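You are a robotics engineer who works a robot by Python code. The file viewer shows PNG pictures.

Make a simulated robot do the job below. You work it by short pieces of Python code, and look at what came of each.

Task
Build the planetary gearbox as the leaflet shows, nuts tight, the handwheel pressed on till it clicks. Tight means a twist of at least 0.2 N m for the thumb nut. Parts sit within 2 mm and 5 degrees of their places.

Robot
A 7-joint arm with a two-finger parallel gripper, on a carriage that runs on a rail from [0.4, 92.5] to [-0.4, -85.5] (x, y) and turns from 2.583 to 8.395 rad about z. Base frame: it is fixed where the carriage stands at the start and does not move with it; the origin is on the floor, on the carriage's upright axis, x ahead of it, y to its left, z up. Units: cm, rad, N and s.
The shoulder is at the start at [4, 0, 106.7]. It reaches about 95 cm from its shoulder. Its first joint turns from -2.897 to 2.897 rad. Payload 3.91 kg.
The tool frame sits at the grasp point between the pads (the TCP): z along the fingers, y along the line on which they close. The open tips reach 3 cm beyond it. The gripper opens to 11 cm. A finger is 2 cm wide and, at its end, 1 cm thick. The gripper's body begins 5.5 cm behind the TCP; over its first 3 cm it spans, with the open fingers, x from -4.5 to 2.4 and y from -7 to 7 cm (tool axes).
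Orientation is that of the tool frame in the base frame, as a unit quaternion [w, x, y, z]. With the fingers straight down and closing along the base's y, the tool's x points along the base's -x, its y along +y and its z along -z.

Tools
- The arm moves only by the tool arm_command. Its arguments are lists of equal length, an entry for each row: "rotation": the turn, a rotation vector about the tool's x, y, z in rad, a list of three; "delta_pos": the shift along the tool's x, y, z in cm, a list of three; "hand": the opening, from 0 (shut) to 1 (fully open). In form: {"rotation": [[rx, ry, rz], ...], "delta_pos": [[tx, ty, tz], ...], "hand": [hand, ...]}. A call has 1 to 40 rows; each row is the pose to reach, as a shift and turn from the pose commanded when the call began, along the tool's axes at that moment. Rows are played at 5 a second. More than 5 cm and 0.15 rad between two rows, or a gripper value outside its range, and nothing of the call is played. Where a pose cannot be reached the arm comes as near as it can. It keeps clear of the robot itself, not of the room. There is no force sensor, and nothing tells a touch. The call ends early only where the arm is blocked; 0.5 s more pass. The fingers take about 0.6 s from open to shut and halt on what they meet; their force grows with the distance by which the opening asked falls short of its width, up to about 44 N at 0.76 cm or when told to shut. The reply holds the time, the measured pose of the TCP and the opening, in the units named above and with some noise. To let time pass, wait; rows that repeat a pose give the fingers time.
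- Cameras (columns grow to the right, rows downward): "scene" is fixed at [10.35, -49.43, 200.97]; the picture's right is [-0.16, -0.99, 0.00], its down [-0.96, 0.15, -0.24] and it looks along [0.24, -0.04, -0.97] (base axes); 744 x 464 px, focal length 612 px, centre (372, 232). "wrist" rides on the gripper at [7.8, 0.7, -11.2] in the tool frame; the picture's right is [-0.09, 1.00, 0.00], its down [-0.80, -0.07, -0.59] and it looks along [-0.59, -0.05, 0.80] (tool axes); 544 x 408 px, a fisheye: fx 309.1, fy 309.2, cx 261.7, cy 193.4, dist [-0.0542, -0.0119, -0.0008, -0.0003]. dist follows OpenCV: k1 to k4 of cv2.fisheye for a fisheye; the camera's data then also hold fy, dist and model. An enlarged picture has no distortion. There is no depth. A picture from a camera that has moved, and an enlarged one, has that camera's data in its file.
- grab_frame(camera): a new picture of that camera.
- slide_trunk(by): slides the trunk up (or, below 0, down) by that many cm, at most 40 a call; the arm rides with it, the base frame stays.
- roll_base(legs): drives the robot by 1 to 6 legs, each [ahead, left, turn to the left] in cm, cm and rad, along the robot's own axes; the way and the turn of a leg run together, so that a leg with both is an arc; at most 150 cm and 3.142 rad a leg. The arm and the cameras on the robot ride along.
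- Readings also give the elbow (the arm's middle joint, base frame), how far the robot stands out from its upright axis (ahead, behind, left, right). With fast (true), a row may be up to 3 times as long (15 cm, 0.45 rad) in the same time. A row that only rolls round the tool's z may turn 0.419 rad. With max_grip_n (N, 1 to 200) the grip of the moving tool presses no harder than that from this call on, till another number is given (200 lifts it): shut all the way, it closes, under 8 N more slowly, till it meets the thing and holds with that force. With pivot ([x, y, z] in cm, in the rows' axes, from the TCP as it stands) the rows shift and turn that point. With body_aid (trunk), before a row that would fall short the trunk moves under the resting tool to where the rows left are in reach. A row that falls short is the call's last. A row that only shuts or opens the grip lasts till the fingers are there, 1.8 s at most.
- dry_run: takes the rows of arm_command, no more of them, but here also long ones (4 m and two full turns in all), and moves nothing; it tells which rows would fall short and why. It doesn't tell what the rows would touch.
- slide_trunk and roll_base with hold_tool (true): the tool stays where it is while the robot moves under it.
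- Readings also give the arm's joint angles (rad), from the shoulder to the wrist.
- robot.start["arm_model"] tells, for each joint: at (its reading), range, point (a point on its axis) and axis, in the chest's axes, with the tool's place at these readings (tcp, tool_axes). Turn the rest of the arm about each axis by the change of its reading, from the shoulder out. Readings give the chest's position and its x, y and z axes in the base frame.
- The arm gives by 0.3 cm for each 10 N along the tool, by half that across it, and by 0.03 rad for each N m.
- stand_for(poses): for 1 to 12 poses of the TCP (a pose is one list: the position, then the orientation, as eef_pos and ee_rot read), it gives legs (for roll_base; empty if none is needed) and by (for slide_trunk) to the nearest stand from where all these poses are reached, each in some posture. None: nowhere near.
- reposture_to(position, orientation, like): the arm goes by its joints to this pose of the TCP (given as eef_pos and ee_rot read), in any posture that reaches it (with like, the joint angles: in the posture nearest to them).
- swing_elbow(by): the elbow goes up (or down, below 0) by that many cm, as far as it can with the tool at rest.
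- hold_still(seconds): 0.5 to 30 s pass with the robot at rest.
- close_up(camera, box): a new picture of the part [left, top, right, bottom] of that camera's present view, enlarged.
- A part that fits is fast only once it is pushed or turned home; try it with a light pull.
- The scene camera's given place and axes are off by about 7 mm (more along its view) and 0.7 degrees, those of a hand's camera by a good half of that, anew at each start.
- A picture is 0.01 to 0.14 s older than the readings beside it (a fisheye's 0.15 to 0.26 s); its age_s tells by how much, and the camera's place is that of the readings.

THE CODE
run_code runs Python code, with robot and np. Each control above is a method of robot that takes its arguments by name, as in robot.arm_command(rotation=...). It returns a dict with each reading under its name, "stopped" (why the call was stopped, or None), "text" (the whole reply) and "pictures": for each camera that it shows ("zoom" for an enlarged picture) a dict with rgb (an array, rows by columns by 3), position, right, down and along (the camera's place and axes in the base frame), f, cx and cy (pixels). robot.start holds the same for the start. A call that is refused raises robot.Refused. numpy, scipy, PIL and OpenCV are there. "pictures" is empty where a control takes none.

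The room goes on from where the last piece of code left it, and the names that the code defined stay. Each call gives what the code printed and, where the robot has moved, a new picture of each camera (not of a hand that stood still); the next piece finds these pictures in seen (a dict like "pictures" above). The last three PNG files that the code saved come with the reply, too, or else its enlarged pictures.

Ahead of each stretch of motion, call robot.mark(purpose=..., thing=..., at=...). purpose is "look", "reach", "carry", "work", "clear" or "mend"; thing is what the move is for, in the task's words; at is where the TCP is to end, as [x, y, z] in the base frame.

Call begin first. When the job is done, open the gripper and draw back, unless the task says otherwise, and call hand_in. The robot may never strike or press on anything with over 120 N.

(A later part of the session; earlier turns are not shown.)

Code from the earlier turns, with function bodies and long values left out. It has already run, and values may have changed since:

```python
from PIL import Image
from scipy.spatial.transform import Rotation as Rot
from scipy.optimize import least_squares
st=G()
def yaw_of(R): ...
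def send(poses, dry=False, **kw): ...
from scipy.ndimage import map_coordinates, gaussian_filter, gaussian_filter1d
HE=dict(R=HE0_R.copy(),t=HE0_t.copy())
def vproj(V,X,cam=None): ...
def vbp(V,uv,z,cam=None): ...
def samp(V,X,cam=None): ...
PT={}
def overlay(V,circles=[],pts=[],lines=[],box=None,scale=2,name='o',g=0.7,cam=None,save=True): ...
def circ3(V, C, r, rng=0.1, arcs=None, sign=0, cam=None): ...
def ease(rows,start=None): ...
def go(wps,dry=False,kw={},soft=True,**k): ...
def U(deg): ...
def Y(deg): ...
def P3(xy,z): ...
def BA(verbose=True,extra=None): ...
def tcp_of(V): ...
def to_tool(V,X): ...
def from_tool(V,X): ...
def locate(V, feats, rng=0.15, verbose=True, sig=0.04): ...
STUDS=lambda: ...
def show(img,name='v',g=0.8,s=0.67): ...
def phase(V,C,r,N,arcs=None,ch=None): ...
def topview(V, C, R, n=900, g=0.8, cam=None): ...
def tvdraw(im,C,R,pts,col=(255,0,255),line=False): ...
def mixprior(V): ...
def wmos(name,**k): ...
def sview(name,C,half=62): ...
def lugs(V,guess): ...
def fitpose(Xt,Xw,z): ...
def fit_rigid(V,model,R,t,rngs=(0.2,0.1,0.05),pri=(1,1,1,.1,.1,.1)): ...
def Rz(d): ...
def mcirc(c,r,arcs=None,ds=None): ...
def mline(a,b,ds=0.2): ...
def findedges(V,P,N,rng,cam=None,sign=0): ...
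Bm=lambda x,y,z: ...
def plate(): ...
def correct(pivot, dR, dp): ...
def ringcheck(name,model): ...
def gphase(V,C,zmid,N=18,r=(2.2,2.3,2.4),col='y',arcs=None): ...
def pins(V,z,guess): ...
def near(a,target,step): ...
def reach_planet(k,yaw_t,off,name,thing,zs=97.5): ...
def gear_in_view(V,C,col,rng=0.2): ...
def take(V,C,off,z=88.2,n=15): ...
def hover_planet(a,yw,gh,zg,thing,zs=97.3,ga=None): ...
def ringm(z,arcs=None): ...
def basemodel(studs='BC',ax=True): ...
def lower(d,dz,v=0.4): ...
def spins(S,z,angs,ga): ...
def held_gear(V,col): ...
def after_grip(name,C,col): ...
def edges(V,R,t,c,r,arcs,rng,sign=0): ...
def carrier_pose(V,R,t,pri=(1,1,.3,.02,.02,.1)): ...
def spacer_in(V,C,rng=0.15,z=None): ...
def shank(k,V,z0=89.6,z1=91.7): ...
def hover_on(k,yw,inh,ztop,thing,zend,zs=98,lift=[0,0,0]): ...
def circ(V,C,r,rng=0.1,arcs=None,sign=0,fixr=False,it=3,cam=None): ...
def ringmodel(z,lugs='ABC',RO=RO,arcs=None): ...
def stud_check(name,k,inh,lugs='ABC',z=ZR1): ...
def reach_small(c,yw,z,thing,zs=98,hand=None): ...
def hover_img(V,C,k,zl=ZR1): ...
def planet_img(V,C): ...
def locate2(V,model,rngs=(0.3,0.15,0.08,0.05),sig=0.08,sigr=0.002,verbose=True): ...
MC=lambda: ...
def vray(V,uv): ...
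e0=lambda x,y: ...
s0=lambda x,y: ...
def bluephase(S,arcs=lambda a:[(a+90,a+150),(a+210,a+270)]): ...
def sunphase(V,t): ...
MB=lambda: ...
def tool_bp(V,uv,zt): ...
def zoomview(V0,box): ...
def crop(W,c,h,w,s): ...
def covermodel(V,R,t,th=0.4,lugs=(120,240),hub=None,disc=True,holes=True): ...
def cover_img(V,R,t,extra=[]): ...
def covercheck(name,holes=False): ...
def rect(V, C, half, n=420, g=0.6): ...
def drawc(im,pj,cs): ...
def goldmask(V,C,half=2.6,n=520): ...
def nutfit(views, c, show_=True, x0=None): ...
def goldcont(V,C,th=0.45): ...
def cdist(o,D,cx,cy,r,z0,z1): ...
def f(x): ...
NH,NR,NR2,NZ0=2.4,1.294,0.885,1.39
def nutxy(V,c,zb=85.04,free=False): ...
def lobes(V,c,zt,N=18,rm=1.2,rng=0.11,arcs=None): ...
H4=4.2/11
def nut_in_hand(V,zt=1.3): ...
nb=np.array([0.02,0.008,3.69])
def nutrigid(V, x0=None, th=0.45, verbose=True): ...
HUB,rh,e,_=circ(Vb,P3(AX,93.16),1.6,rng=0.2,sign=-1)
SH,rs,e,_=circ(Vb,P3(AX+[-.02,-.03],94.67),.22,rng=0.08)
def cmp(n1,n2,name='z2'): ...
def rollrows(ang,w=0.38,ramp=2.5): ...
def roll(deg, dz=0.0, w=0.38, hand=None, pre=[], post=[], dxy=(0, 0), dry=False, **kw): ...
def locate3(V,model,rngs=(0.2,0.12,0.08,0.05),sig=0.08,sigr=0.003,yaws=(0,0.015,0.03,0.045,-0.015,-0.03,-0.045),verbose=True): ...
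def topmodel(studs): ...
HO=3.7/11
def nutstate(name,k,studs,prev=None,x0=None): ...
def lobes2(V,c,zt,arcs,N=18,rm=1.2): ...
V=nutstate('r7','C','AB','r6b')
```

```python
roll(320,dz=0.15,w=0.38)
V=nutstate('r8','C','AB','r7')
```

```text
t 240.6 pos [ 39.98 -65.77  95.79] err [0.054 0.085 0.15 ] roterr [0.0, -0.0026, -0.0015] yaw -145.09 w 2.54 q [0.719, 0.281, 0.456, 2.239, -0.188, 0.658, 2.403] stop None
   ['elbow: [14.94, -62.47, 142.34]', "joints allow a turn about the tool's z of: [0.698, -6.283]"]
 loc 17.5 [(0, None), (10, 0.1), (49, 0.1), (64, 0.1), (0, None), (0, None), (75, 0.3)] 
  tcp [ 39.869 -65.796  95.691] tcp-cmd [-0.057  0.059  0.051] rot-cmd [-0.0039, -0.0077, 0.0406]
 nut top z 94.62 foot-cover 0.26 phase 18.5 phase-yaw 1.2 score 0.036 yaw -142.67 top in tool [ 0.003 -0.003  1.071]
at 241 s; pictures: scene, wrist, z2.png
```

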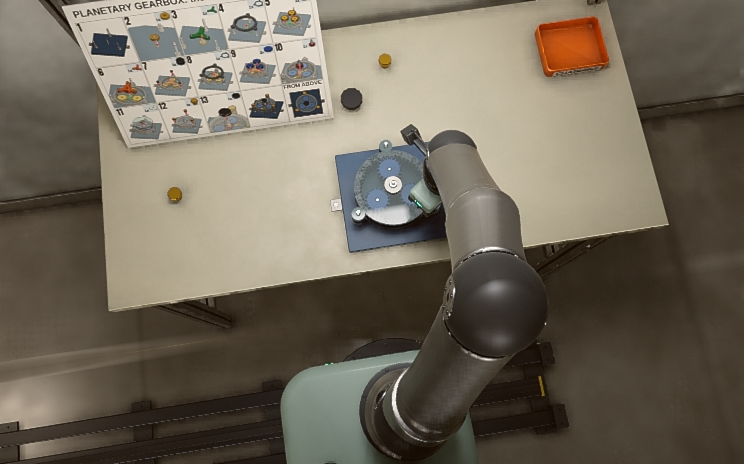

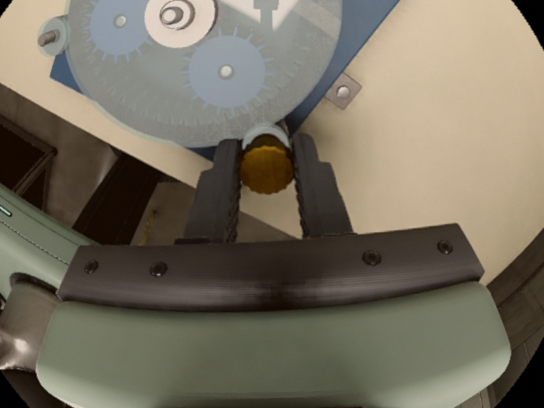

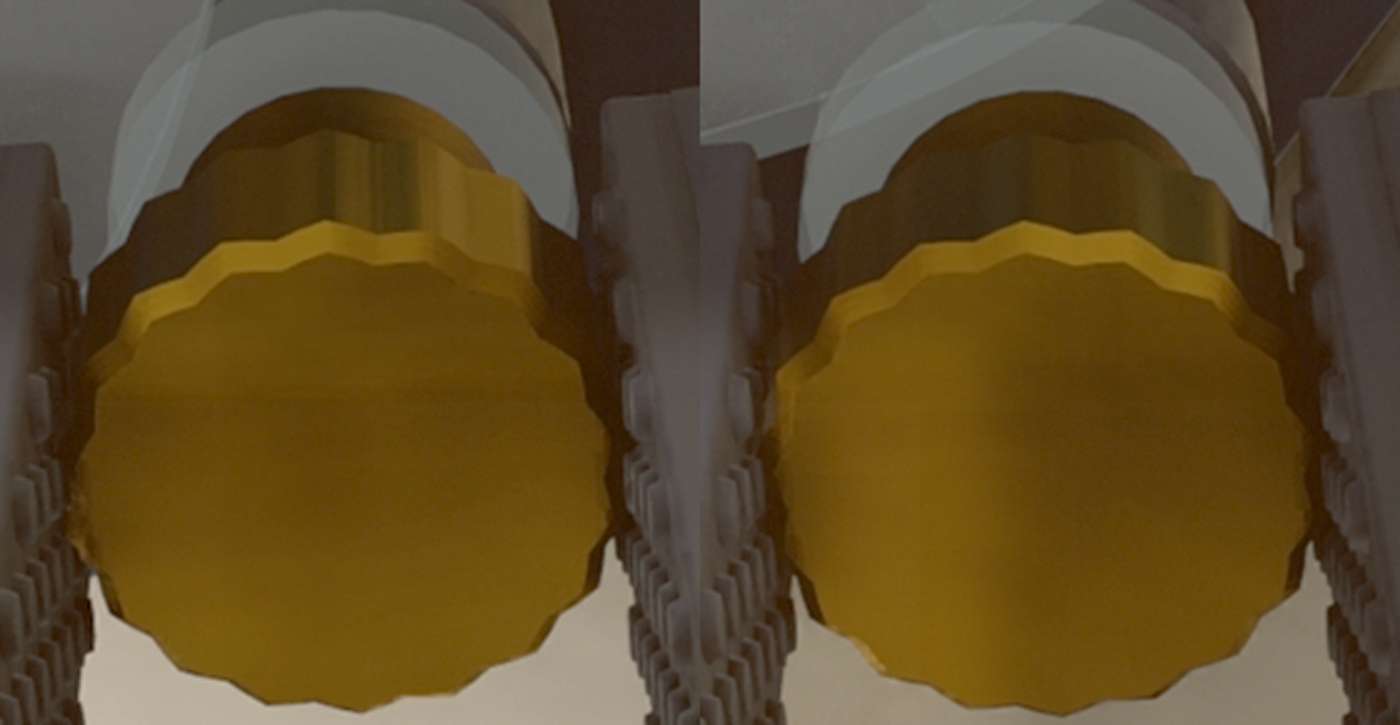

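```python
roll(-320,w=0.41,hand=HO,pre=[HO],post=[0.0])
V=nutstate('r9','C','AB')
roll(320,dz=0.11,w=0.38)
V=nutstate('r10','C','AB','r9')
```

```text
t 245.7 pos [ 39.93 -65.76  95.76] err [0.004 0.095 0.12 ] roterr [-0.0031, -0.0021, 0.0012] yaw 175.07 w 2.55 q [1.443, 1.023, 1.564, 2.243, -1.129, 1.23, -2.335] stop None
   ['elbow: [11.64, -86.42, 126.34]', "joints allow a turn about the tool's z of: [6.283, -0.698]"]
 loc 21.2 [(0, None), (13, 0.9), (14, 0.1), (48, 0.4), (0, None), (60, 0.4), (126, 0.2)] 
  tcp [ 39.822 -65.804  95.656] tcp-cmd [-0.104  0.051  0.016] rot-cmd [-0.0075, -0.0073, 0.0031]
 nut top z 94.60 foot-cover 0.24 phase 15.8 phase-yaw 0.6 score 0.043 yaw 175.18 top in tool [ 0.047 -0.021  1.056]
t 249.6 pos [ 39.94 -65.96  95.53] err [ 0.014 -0.106  0.   ] roterr [0.0006, -0.0045, -0.0015] yaw -145.09 w 2.54 q [0.742, 0.284, 0.48, 2.243, -0.206, 0.653, 2.417] stop None
   ['elbow: [15.21, -62.3, 142.24]', "joints allow a turn about the tool's z of: [0.698, -6.283]"]
 loc 17.5 [(0, None), (12, 0.1), (48, 0.1), (61, 0.1), (0, None), (0, None), (78, 0.2)] 
  tcp [ 39.835 -65.815  95.52 ] tcp-cmd [-0.09   0.039 -0.01 ] rot-cmd [-0.0053, -0.0085, 0.0089]
 nut top z 94.52 foot-cover 0.16 phase 17.5 phase-yaw 2.0 score 0.035 yaw -144.49 top in tool [ 0.042 -0.001  1.   ]
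at 250 s; pictures: scene, wrist, z2.png
```

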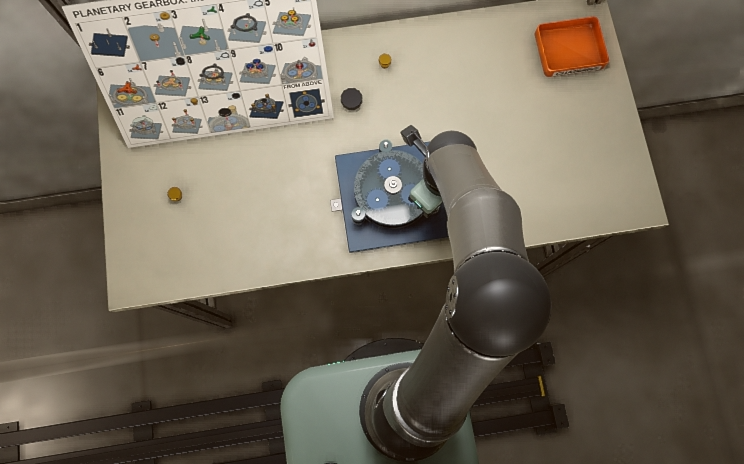

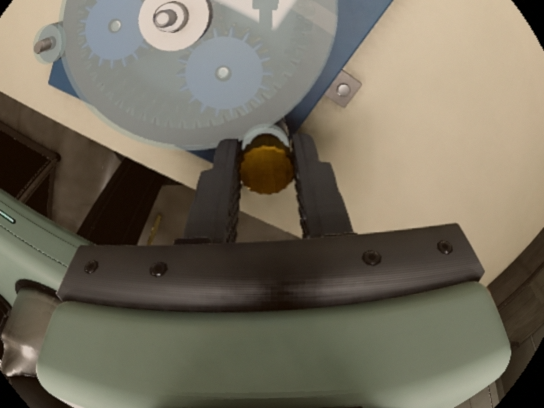

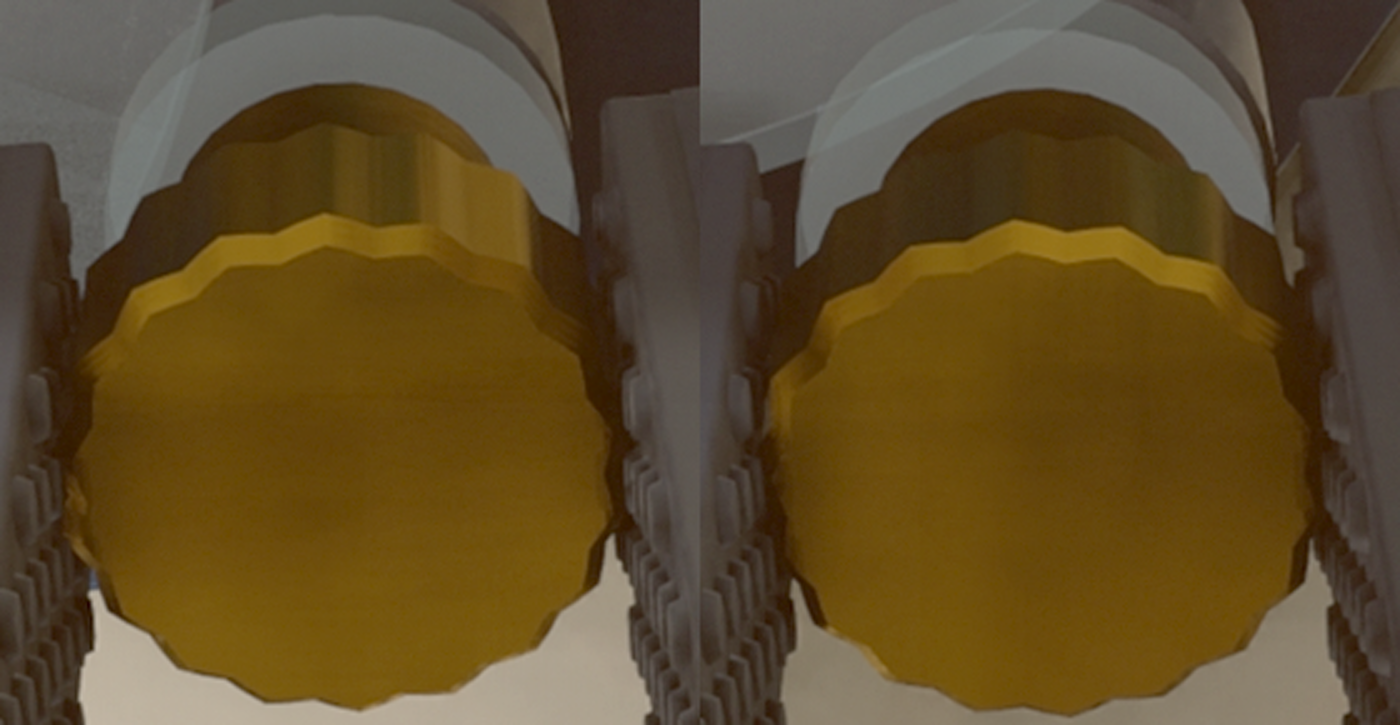

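```python
roll(-320,w=0.41,hand=HO,pre=[HO],post=[0.0])
V=nutstate('r11','C','AB')
roll(320,dz=0.11,w=0.36)
V=nutstate('r12','C','AB','r11')
```

```text
t 254.9 pos [ 39.94 -65.87  95.55] err [ 0.014 -0.016  0.02 ] roterr [-0.0031, -0.0021, -0.0008] yaw 174.96 w 2.54 q [1.438, 1.025, 1.56, 2.239, -1.131, 1.234, -2.33] stop None
   ['elbow: [12.09, -86.44, 126.14]', "joints allow a turn about the tool's z of: [6.283, -0.698]"]
 loc 21.0 [(0, None), (11, 0.7), (18, 0.2), (50, 0.3), (0, None), (60, 0.5), (126, 0.3)] 
  tcp [ 39.913 -65.806  95.559] tcp-cmd [-0.013  0.048  0.029] rot-cmd [-0.0099, -0.0042, 0.0013]
 nut top z 94.48 foot-cover 0.12 phase 16.8 phase-yaw 1.7 score 0.048 yaw 175.07 top in tool [-0.041 -0.018  1.079]
t 259.0 pos [ 39.92 -65.95  95.4 ] err [-0.006 -0.096 -0.02 ] roterr [0.0019, -0.002, 0.0048] yaw -144.72 w 2.54 q [0.724, 0.288, 0.463, 2.241, -0.201, 0.649, 2.412] stop None
   ['elbow: [15.54, -62.68, 142.23]', "joints allow a turn about the tool's z of: [0.698, -6.283]"]
 loc 16.8 [(0, None), (10, 0.1), (48, 0.1), (61, 0.1), (0, None), (0, None), (80, 0.3)] 
  tcp [ 39.903 -65.754  95.423] tcp-cmd [-0.023  0.1    0.003] rot-cmd [-0.0055, -0.0074, 0.0097]
 nut top z 94.44 foot-cover 0.08 phase 17.2 phase-yaw 1.7 score 0.039 yaw -144.45 top in tool [-0.047  0.01   0.983]
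at 259 s; pictures: scene, wrist, z2.png
```

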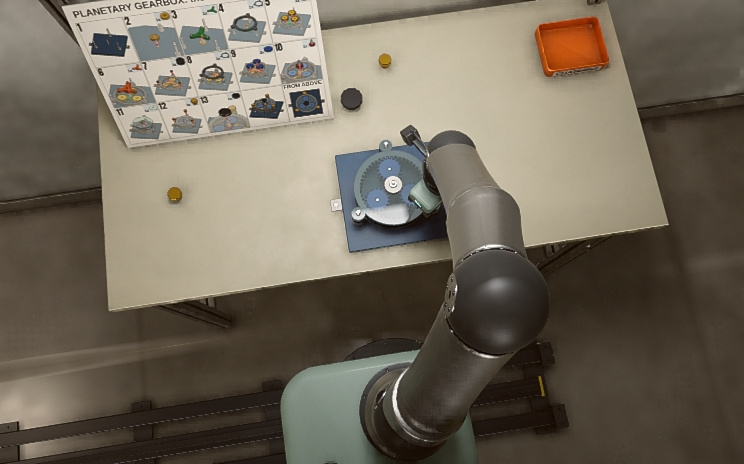

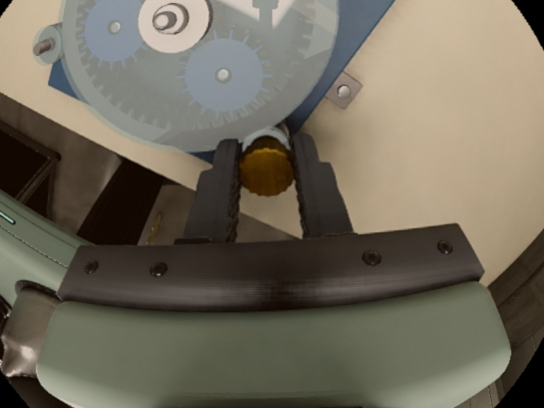

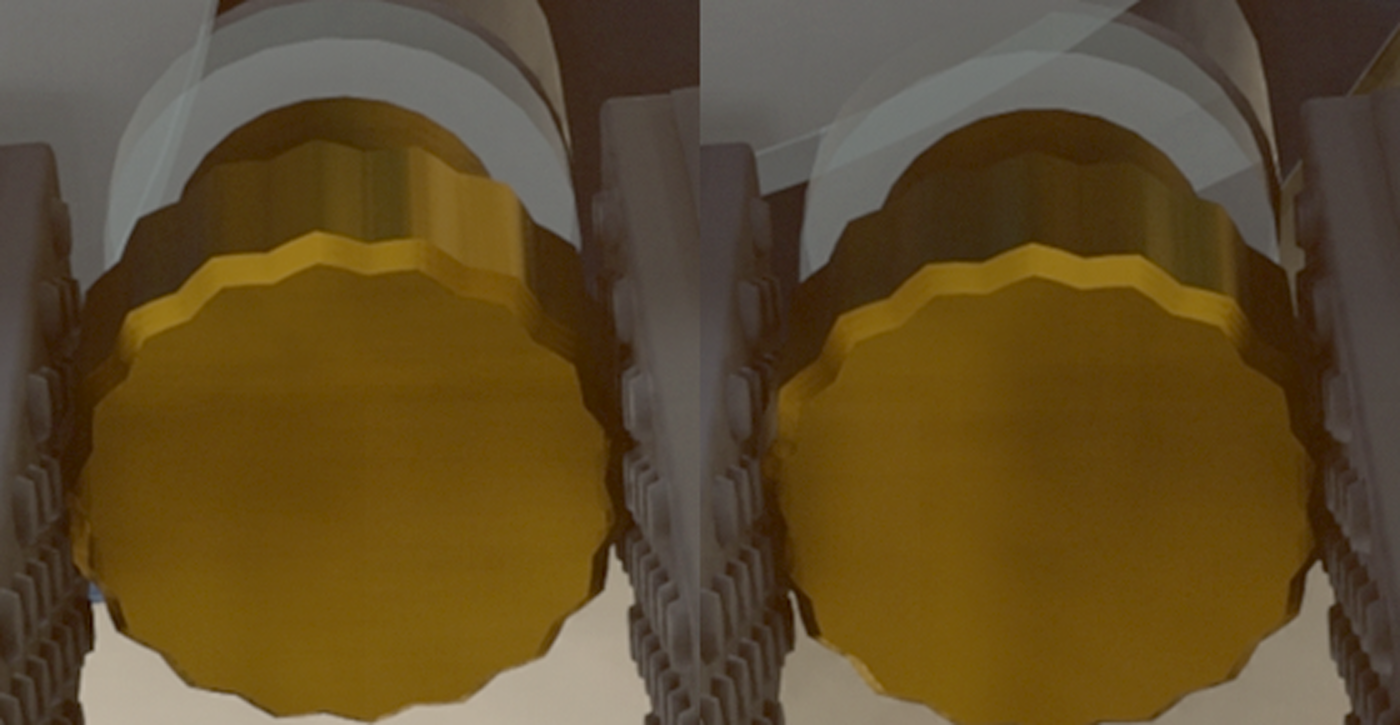

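```python
roll(-260,w=0.41,hand=HO,pre=[HO],post=[0.0])
V=nutstate('r13','C','AB')
roll(50,dz=0.01,w=0.25,post=[0.0])
V=nutstate('r14','C','AB','r13')
```

```text
t 263.7 pos [ 39.89 -65.98  95.41] err [-0.036 -0.126 -0.01 ] roterr [-0.0016, -0.0022, 0.0028] yaw 115.16 w 2.55 q [1.417, 0.841, 1.438, 2.241, -1.009, 1.056, -1.388] stop None
   ['elbow: [11.75, -82.08, 131.66]', "joints allow a turn about the tool's z of: [5.236, -1.745]"]
 loc 30.3 [(64, 0.2), (2, 1.2), (47, 0.2), (92, 0.2), (56, 0.4), (0, None), (76, 0.4)] 
  tcp [ 39.852 -65.803  95.382] tcp-cmd [-0.074  0.051 -0.037] rot-cmd [-0.0067, 0.0006, 0.0028]
 nut top z 94.40 foot-cover 0.04 phase 13.2 phase-yaw -1.9 score 0.045 yaw 115.16 top in tool [-0.002 -0.03   0.982]
t 265.4 pos [ 39.9  -65.94  95.35] err [-0.026 -0.086 -0.06 ] roterr [-0.0001, -0.004, 0.0016] yaw 65.09 w 2.54 q [1.374, 0.668, 1.312, 2.244, -0.859, 0.904, -0.648] stop None
   ['elbow: [12.17, -77.59, 136.11]', "joints allow a turn about the tool's z of: [4.363, -2.618]"]
 loc 22.8 [(42, 0.1), (0, None), (97, 0.1), (98, 0.1), (0, None), (0, None), (0, None)] 
  tcp [ 39.864 -65.776  95.298] tcp-cmd [-0.062  0.077 -0.111] rot-cmd [-0.0007, -0.0023, 0.006]
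 nut top z 94.34 foot-cover -0.02 phase 15.0 phase-yaw 9.7 score 0.055 yaw 65.35 top in tool [ 0.011 -0.019  0.958]
at 265 s; pictures: scene, wrist, z2.png
```

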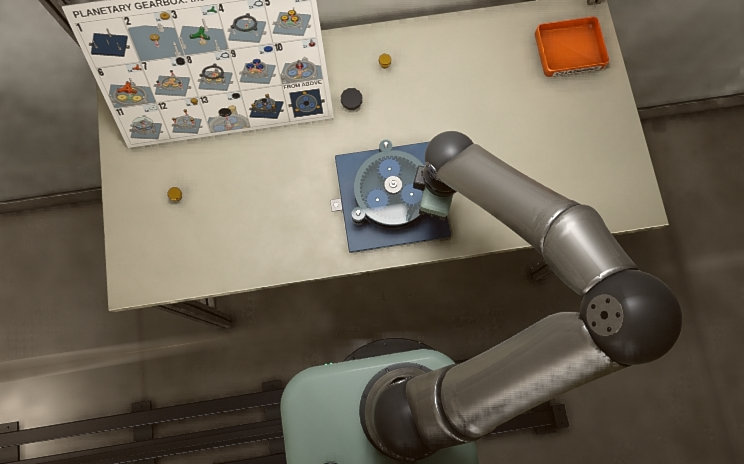

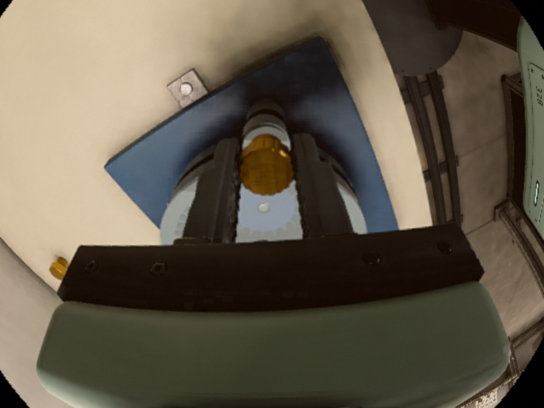

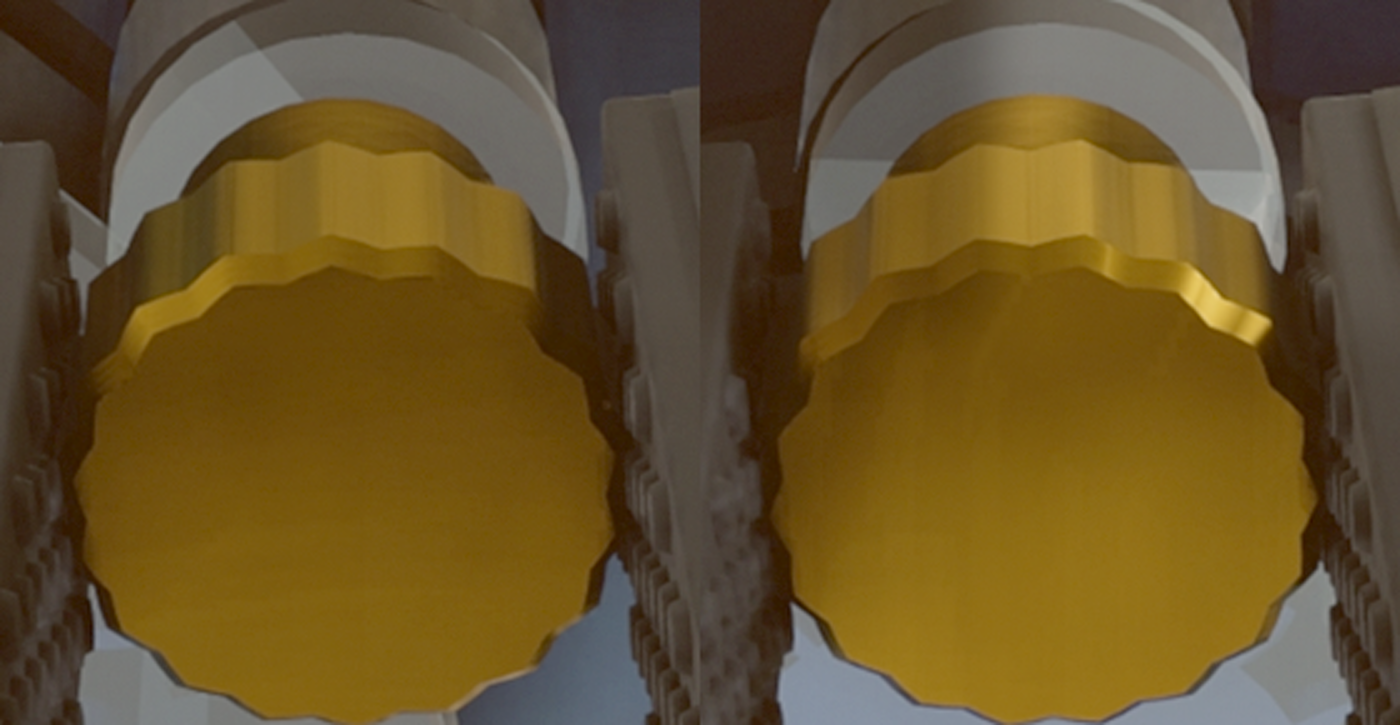

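```python
roll(18,w=0.12,pre=[0.0],post=[0.0],max_grip_n=44)
V=nutstate('r15','C','AB','r14')
```

```text
t 267.5 pos [ 39.89 -65.97  95.36] err [-0.036 -0.116 -0.05 ] roterr [-0.0016, -0.0029, 0.0068] yaw 47.39 w 2.5 q [1.337, 0.602, 1.244, 2.243, -0.784, 0.853, -0.405] stop None
   ['elbow: [12.5, -75.31, 137.33]', "joints allow a turn about the tool's z of: [4.014, -2.967]"]
 loc 25.0 [(30, 0.1), (25, 0.1), (99, 0.1), (100, 0.1), (0, None), (0, None), (0, None)] 
  tcp [ 39.881 -65.811  95.316] tcp-cmd [-0.044  0.043 -0.093] rot-cmd [-0.0007, 0.0012, 0.0112]
 nut top z 94.34 foot-cover -0.02 phase 9.5 phase-yaw 1.9 score 0.053 yaw 47.64 top in tool [-0.011  0.012  0.977]
at 268 s; pictures: scene, wrist, z2.png
```

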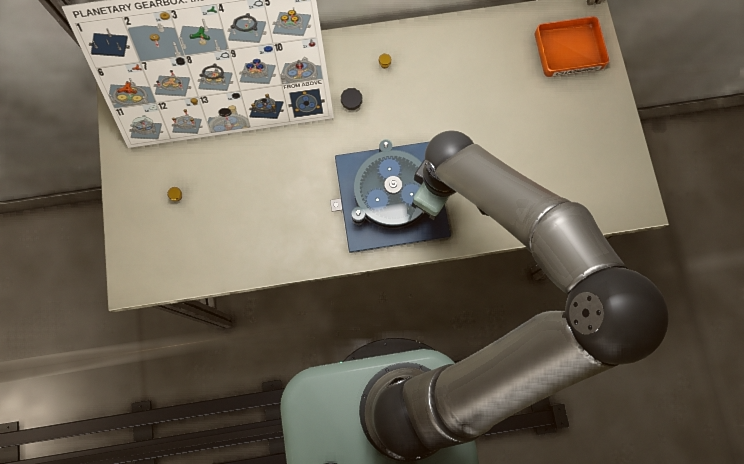

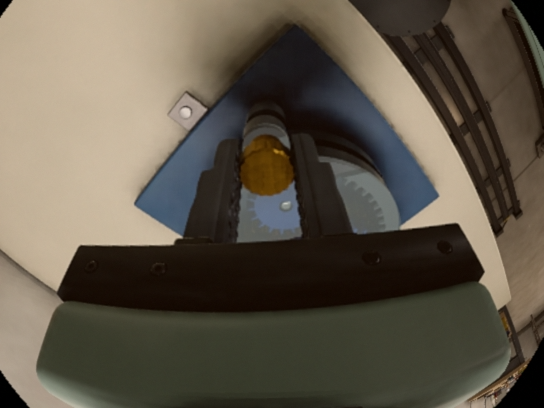

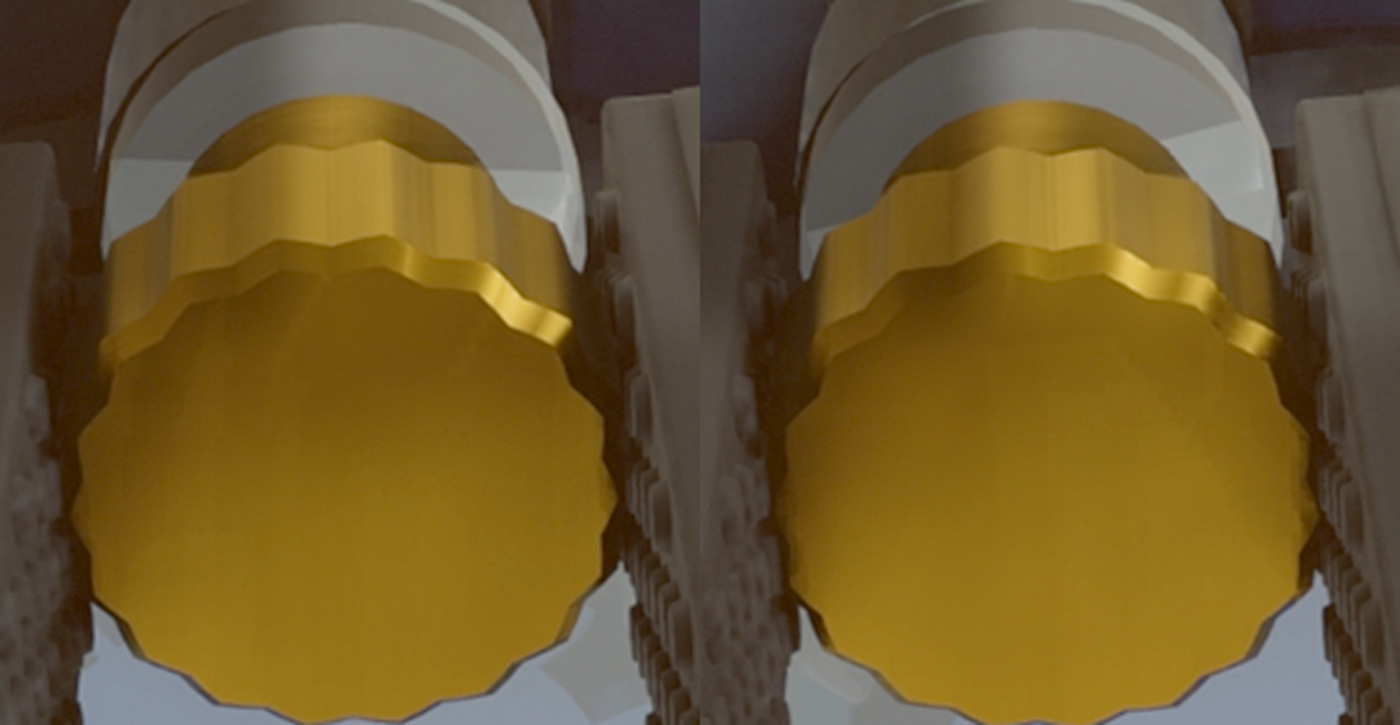

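```python
roll(15,w=0.12,post=[0.0])
V=nutstate('r16','C','AB','r15')
```

```text
t 268.8 pos [ 39.91 -65.96  95.37] err [-0.016 -0.106 -0.04 ] roterr [-0.0001, -0.0028, 0.0072] yaw 32.41 w 2.51 q [1.307, 0.555, 1.196, 2.243, -0.73, 0.819, -0.188] stop None
   ['elbow: [12.67, -73.94, 138.33]', "joints allow a turn about the tool's z of: [3.84, -3.316]"]
 loc 24.5 [(13, 0.3), (28, 0.2), (99, 0.2), (99, 0.2), (0, None), (22, 0.8), (0, None)] 
  tcp [ 39.913 -65.819  95.315] tcp-cmd [-0.013  0.034 -0.095] rot-cmd [0.0005, 0.0002, 0.0085]
 nut top z 94.36 foot-cover -0.00 phase 5.0 phase-yaw -7.5 score 0.050 yaw 32.49 top in tool [0.016 0.039 0.955]
at 269 s; pictures: scene, wrist, z2.png
```

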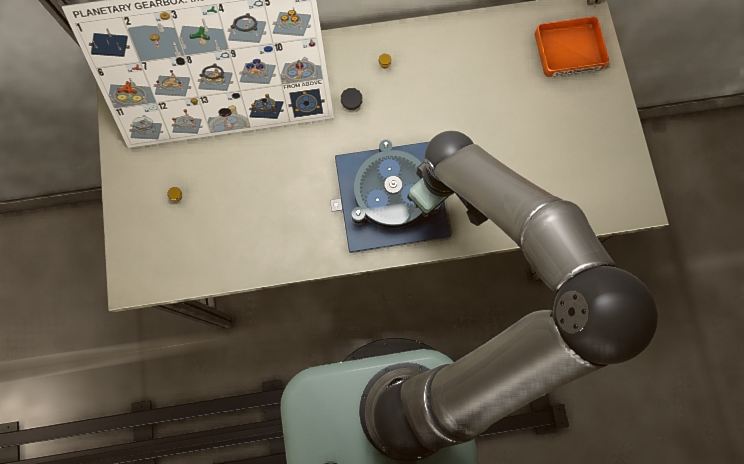

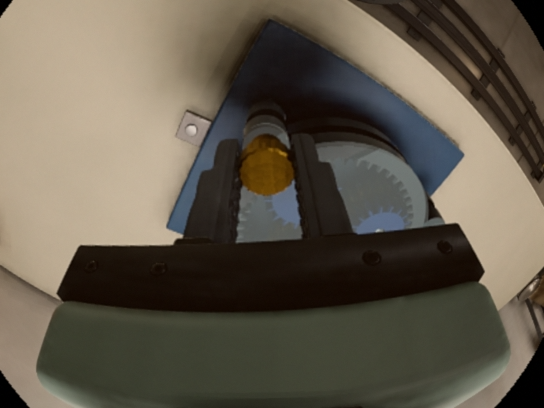

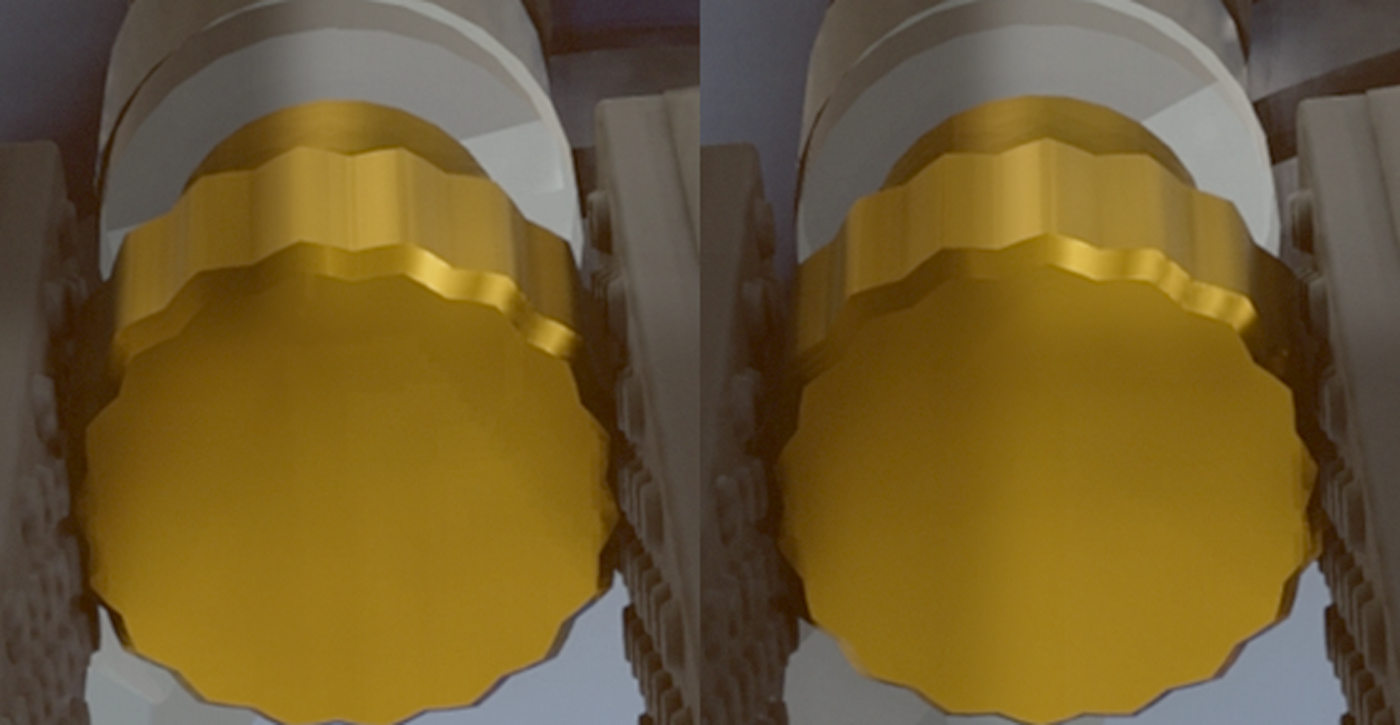

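```python
roll(36,w=0.16,post=[0.0])
V=nutstate('r17','C','AB','r16')
```

```text
t 270.7 pos [ 39.9  -65.98  95.43] err [-0.026 -0.126  0.02 ] roterr [-0.001, -0.0002, 0.0158] yaw -3.09 w 2.48 q [1.208, 0.456, 1.049, 2.241, -0.588, 0.752, 0.302] stop None
   ['elbow: [13.6, -70.58, 140.21]', "joints allow a turn about the tool's z of: [3.142, -3.84]"]
 loc 23.7 [(1, 0.2), (9, 1.1), (93, 0.2), (84, 0.4), (0, None), (0, None), (119, 0.4)] 
  tcp [ 39.849 -65.756  95.406] tcp-cmd [-0.077  0.098 -0.004] rot-cmd [-0.0093, -0.0052, 0.0179]
 nut top z 94.36 foot-cover -0.00 phase 5.5 phase-yaw 8.5 score 0.039 yaw -2.97 top in tool [-0.025 -0.029  1.046]
at 271 s; pictures: scene, wrist, z2.png
```

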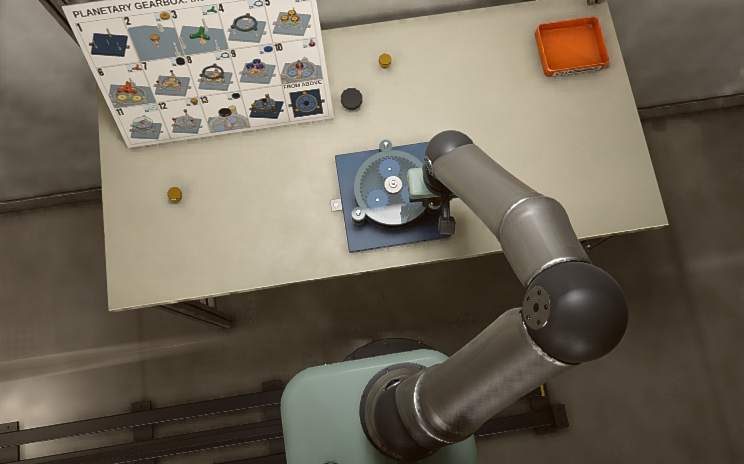

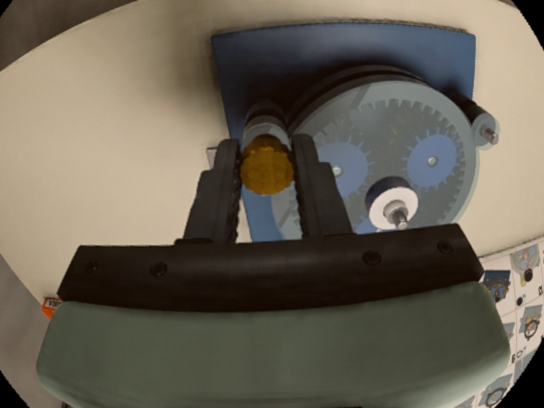

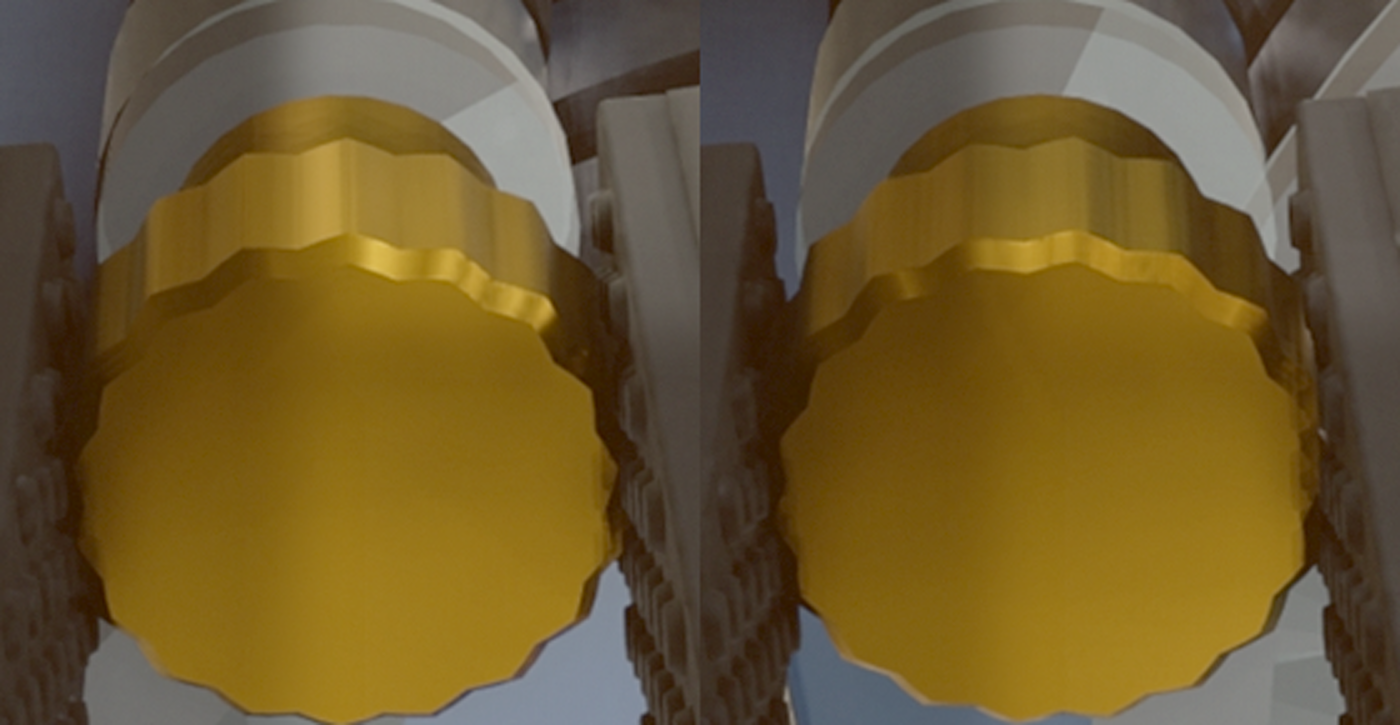

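```python
robot.mark(purpose='clear',thing='thumb nut',at=P3(st.p,99.5).tolist())
send([(st.p.copy(),st.R.copy(),H4)])
V=nutstate('r18','C','AB','r17')
n1=np.array([50.95,-16.68]); yw=111.3; tg=P3(n1,91.2)
robot.mark(purpose='reach',thing='thumb nut',at=P3(n1,88.75).tolist())
go([(P3(st.p,100.5),st.R),(P3([49,-23.5],99.5),Y(yw)),(P3(tg,94.5),Y(yw)),(tg,Y(yw))],rad=1.5)
V=wmos('s0'); x,e=nutxy(V,n1); print(x,e,nutxy(V,x[:2],free=True),lobes(V,x[:2],87.44)); print('in tool',to_tool(V,P3(x[:2],87.44)))
im,pj=rect(V,P3(x[:2],86.5),3.5,n=700); Image.fromarray(drawc(im,pj,[(P3(x[:2],87.44),1.2),(P3(x[:2],86.43),NR),(P3(x[:2],85.04),NR2)])).save('z.png')
```

```text
t 271.9 pos [ 39.91 -65.99  95.42] err [-0.016 -0.136  0.01 ] roterr [-0.001, -0.0001, 0.0038] yaw -3.78 w 4.15 q [1.206, 0.454, 1.045, 2.239, -0.586, 0.75, 0.309] stop None
 loc 23.5 [(0, None), (5, 0.2), (86, 0.2), (90, 0.3), (0, None), (0, None), (107, 0.5)] 
  tcp [ 39.869 -65.744  95.507] tcp-cmd [-0.057  0.11   0.098] rot-cmd [-0.011, -0.0028, 0.0044]
 nut top z 94.38 foot-cover 0.02 phase 4.8 phase-yaw 8.5 score 0.041 yaw -3.75 top in tool [-0.008 -0.039  1.128]
t 276.9 pos [ 50.87 -16.79  91.14] err [-0.08 -0.11 -0.06] roterr [-0.0028, -0.0005, 0.0009] yaw 111.35 w 4.15 q [-0.059, 1.115, 1.112, 1.44, -1.028, 1.227, -0.649] stop None
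[ 50.913 -16.86   85.04 ] 0.017537712327182264 (array([ 50.892, -16.796,  84.901]), np.float64(0.017082414190828787)) (np.float64(11.135441475673819), np.float64(0.10107350643443148))
in tool [0.113 0.042 3.73 ]
at 277 s; pictures: scene, wrist, z2.png, z.png
```

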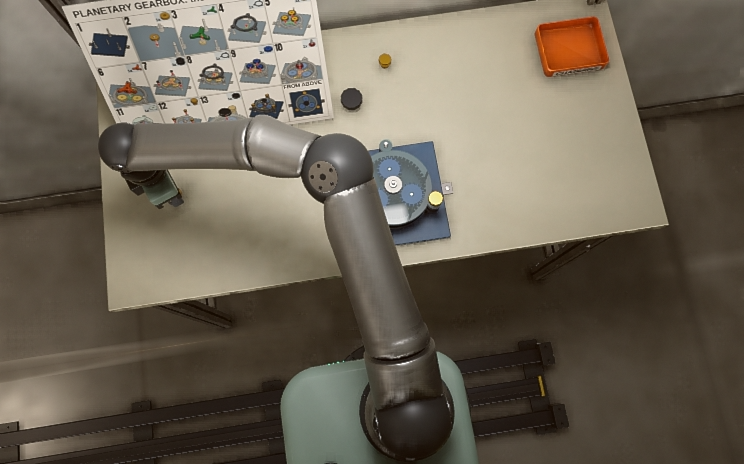

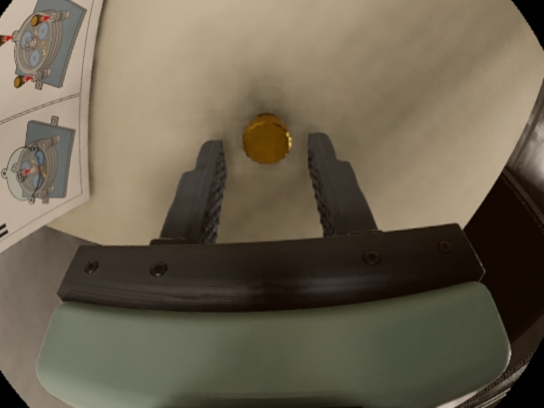

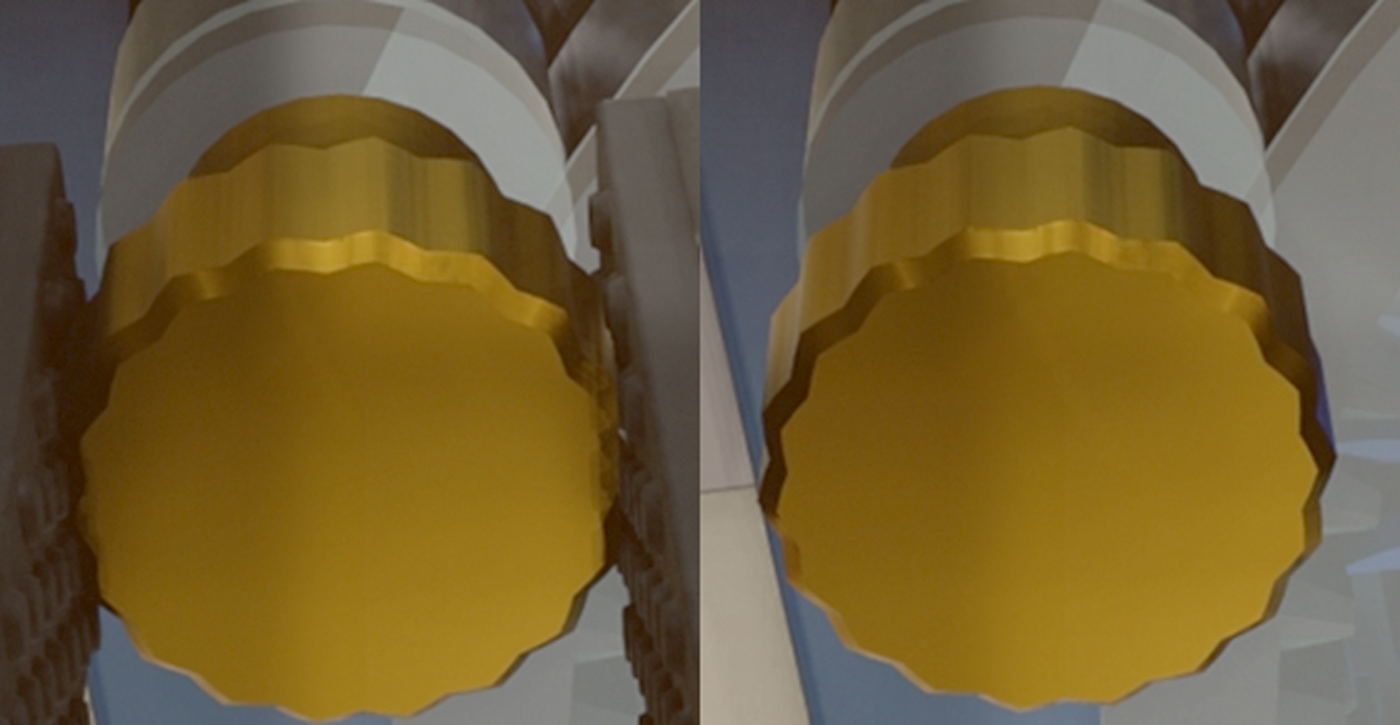

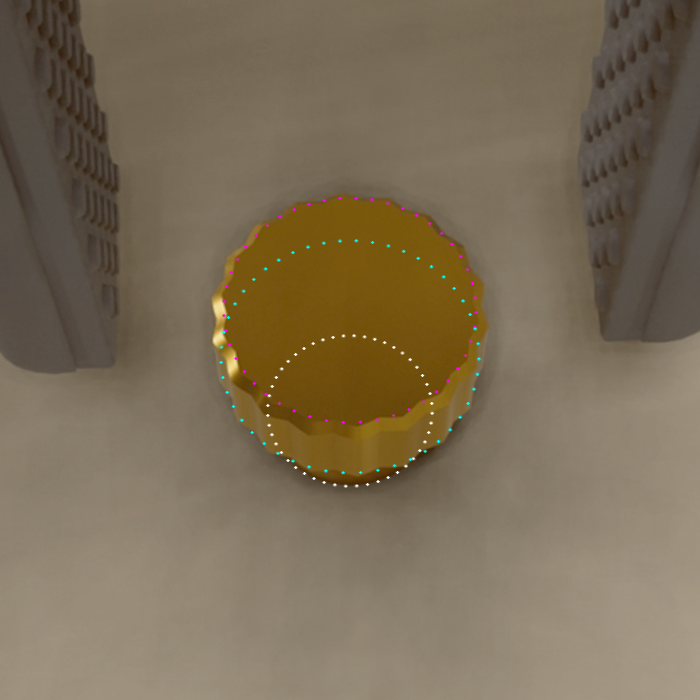

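```python
take(V,P3([50.905,-16.835],87.44),0.0,z=88.75,n=20)
V=wmos('s1'); x,e=nutxy(V,x[:2]); print(x,e,nutxy(V,x[:2],free=True)); nb1=to_tool(V,P3(x[:2],85.04)); print('foot in tool',nb1)
cmp('r1','s1')
yw=210; R=Y(yw); tg=P3(PT['stB'],95.45)-R@nb1
robot.mark(purpose='carry',thing='thumb nut',at=(PT['stB']+[0,0,3.2]).tolist())
wps=[(P3(st.p,92),st.R),(P3([44,-38],100.0),Y(165)),(P3(tg,99.9),R),(tg,R)]
go(wps,rad=1.5,dry=True)
```

```text
t 278.1 pos [ 50.99 -16.63  88.68] err [ 0.045  0.15  -0.07 ] roterr [-0.0023, -0.0033, 0.0009] yaw 111.35 w 4.15 q [-0.066, 1.141, 1.08, 1.45, -1.049, 1.187, -0.639] stop None
t 279.4 pos [ 51.   -16.63  88.68] err [ 0.055  0.15  -0.07 ] roterr [-0.0023, -0.0033, 0.0009] yaw 111.35 w 2.51 q [-0.066, 1.141, 1.08, 1.45, -1.049, 1.187, -0.639] stop None
[ 50.958 -16.698  85.04 ] 0.014239570911866561 (array([ 50.967, -16.725,  85.087]), np.float64(0.01556252379723655))
foot in tool [-0.018  0.015  3.675]
every row is in reach
at 279 s; pictures: scene, wrist, z2.png
```

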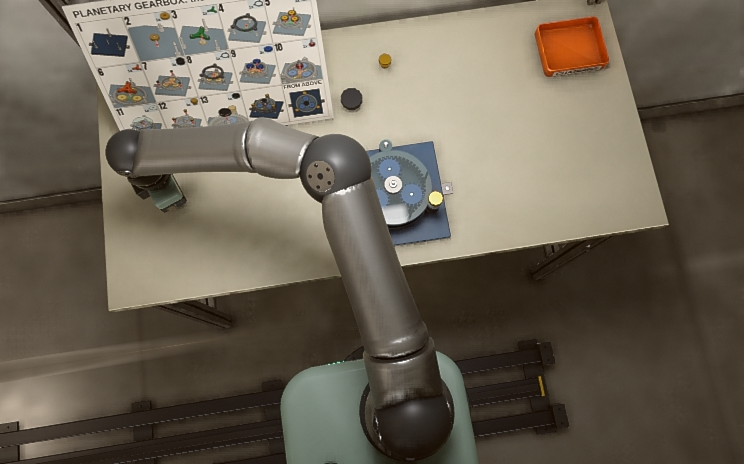

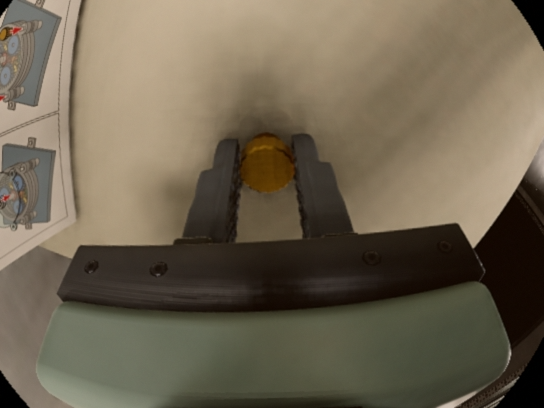

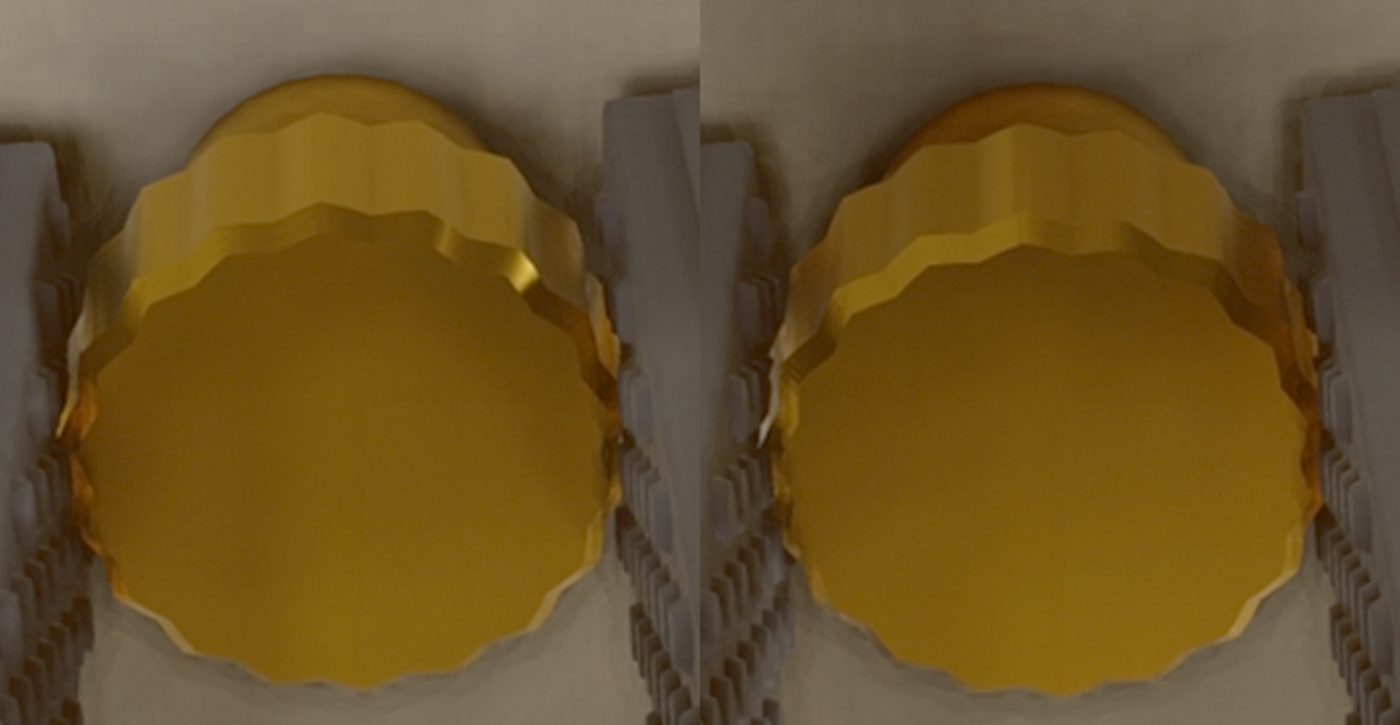

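```python
go(wps,rad=1.5)
def studview(name,k,nbk,studs):
    V=wmos(name); locate3(V,topmodel(studs),yaws=(0,0.01,-0.01))
    C,r,e,_=circ(V,PT['st'+k],.3,rng=0.08); print('stud',C-PT['st'+k],r,e)
    d=C-from_tool(V,nbk); d2=st.R@(to_tool(V,C)-nbk); print('foot->stud',d,d2)
    overlay(V,[(PT['st'+j],.3) for j in 'ABC']+[(from_tool(V,nbk),NR2),(HUB,rh)],lines=[m[0] for m in plate()],box=[0,0,2373,1186],scale=0.7)
    return V,C,(d+d2)/2
V,C,d=studview('s2','B',nb1,'AB'); cmp('s1','s2')
```

```text
t 283.2 pos [ 40.03 -51.44  99.1 ] err [ 0.042 -0.025 -0.025] roterr [0.0005, -0.0019, 0.0003] yaw -149.98 w 2.52 q [1.093, 1.14, 1.742, 2.257, -1.131, 1.426, -2.494] stop None
 loc 23.0 [(0, None), (66, 0.3), (36, 0.2), (28, 0.1), (5, 3.2), (55, 1.0), (126, 0.4)] 
  tcp [ 39.882 -51.348  98.966] tcp-cmd [-0.106  0.067 -0.159] rot-cmd [-0.0077, -0.0039, 0.0023]
stud [-0.002  0.022  0.   ] 0.29626726127333397 0.003254828273796689
foot->stud [ 0.089 -0.017 -2.344] [ 0.08   0.001 -2.344]
at 283 s; pictures: scene, wrist, o.png, z2.png
```

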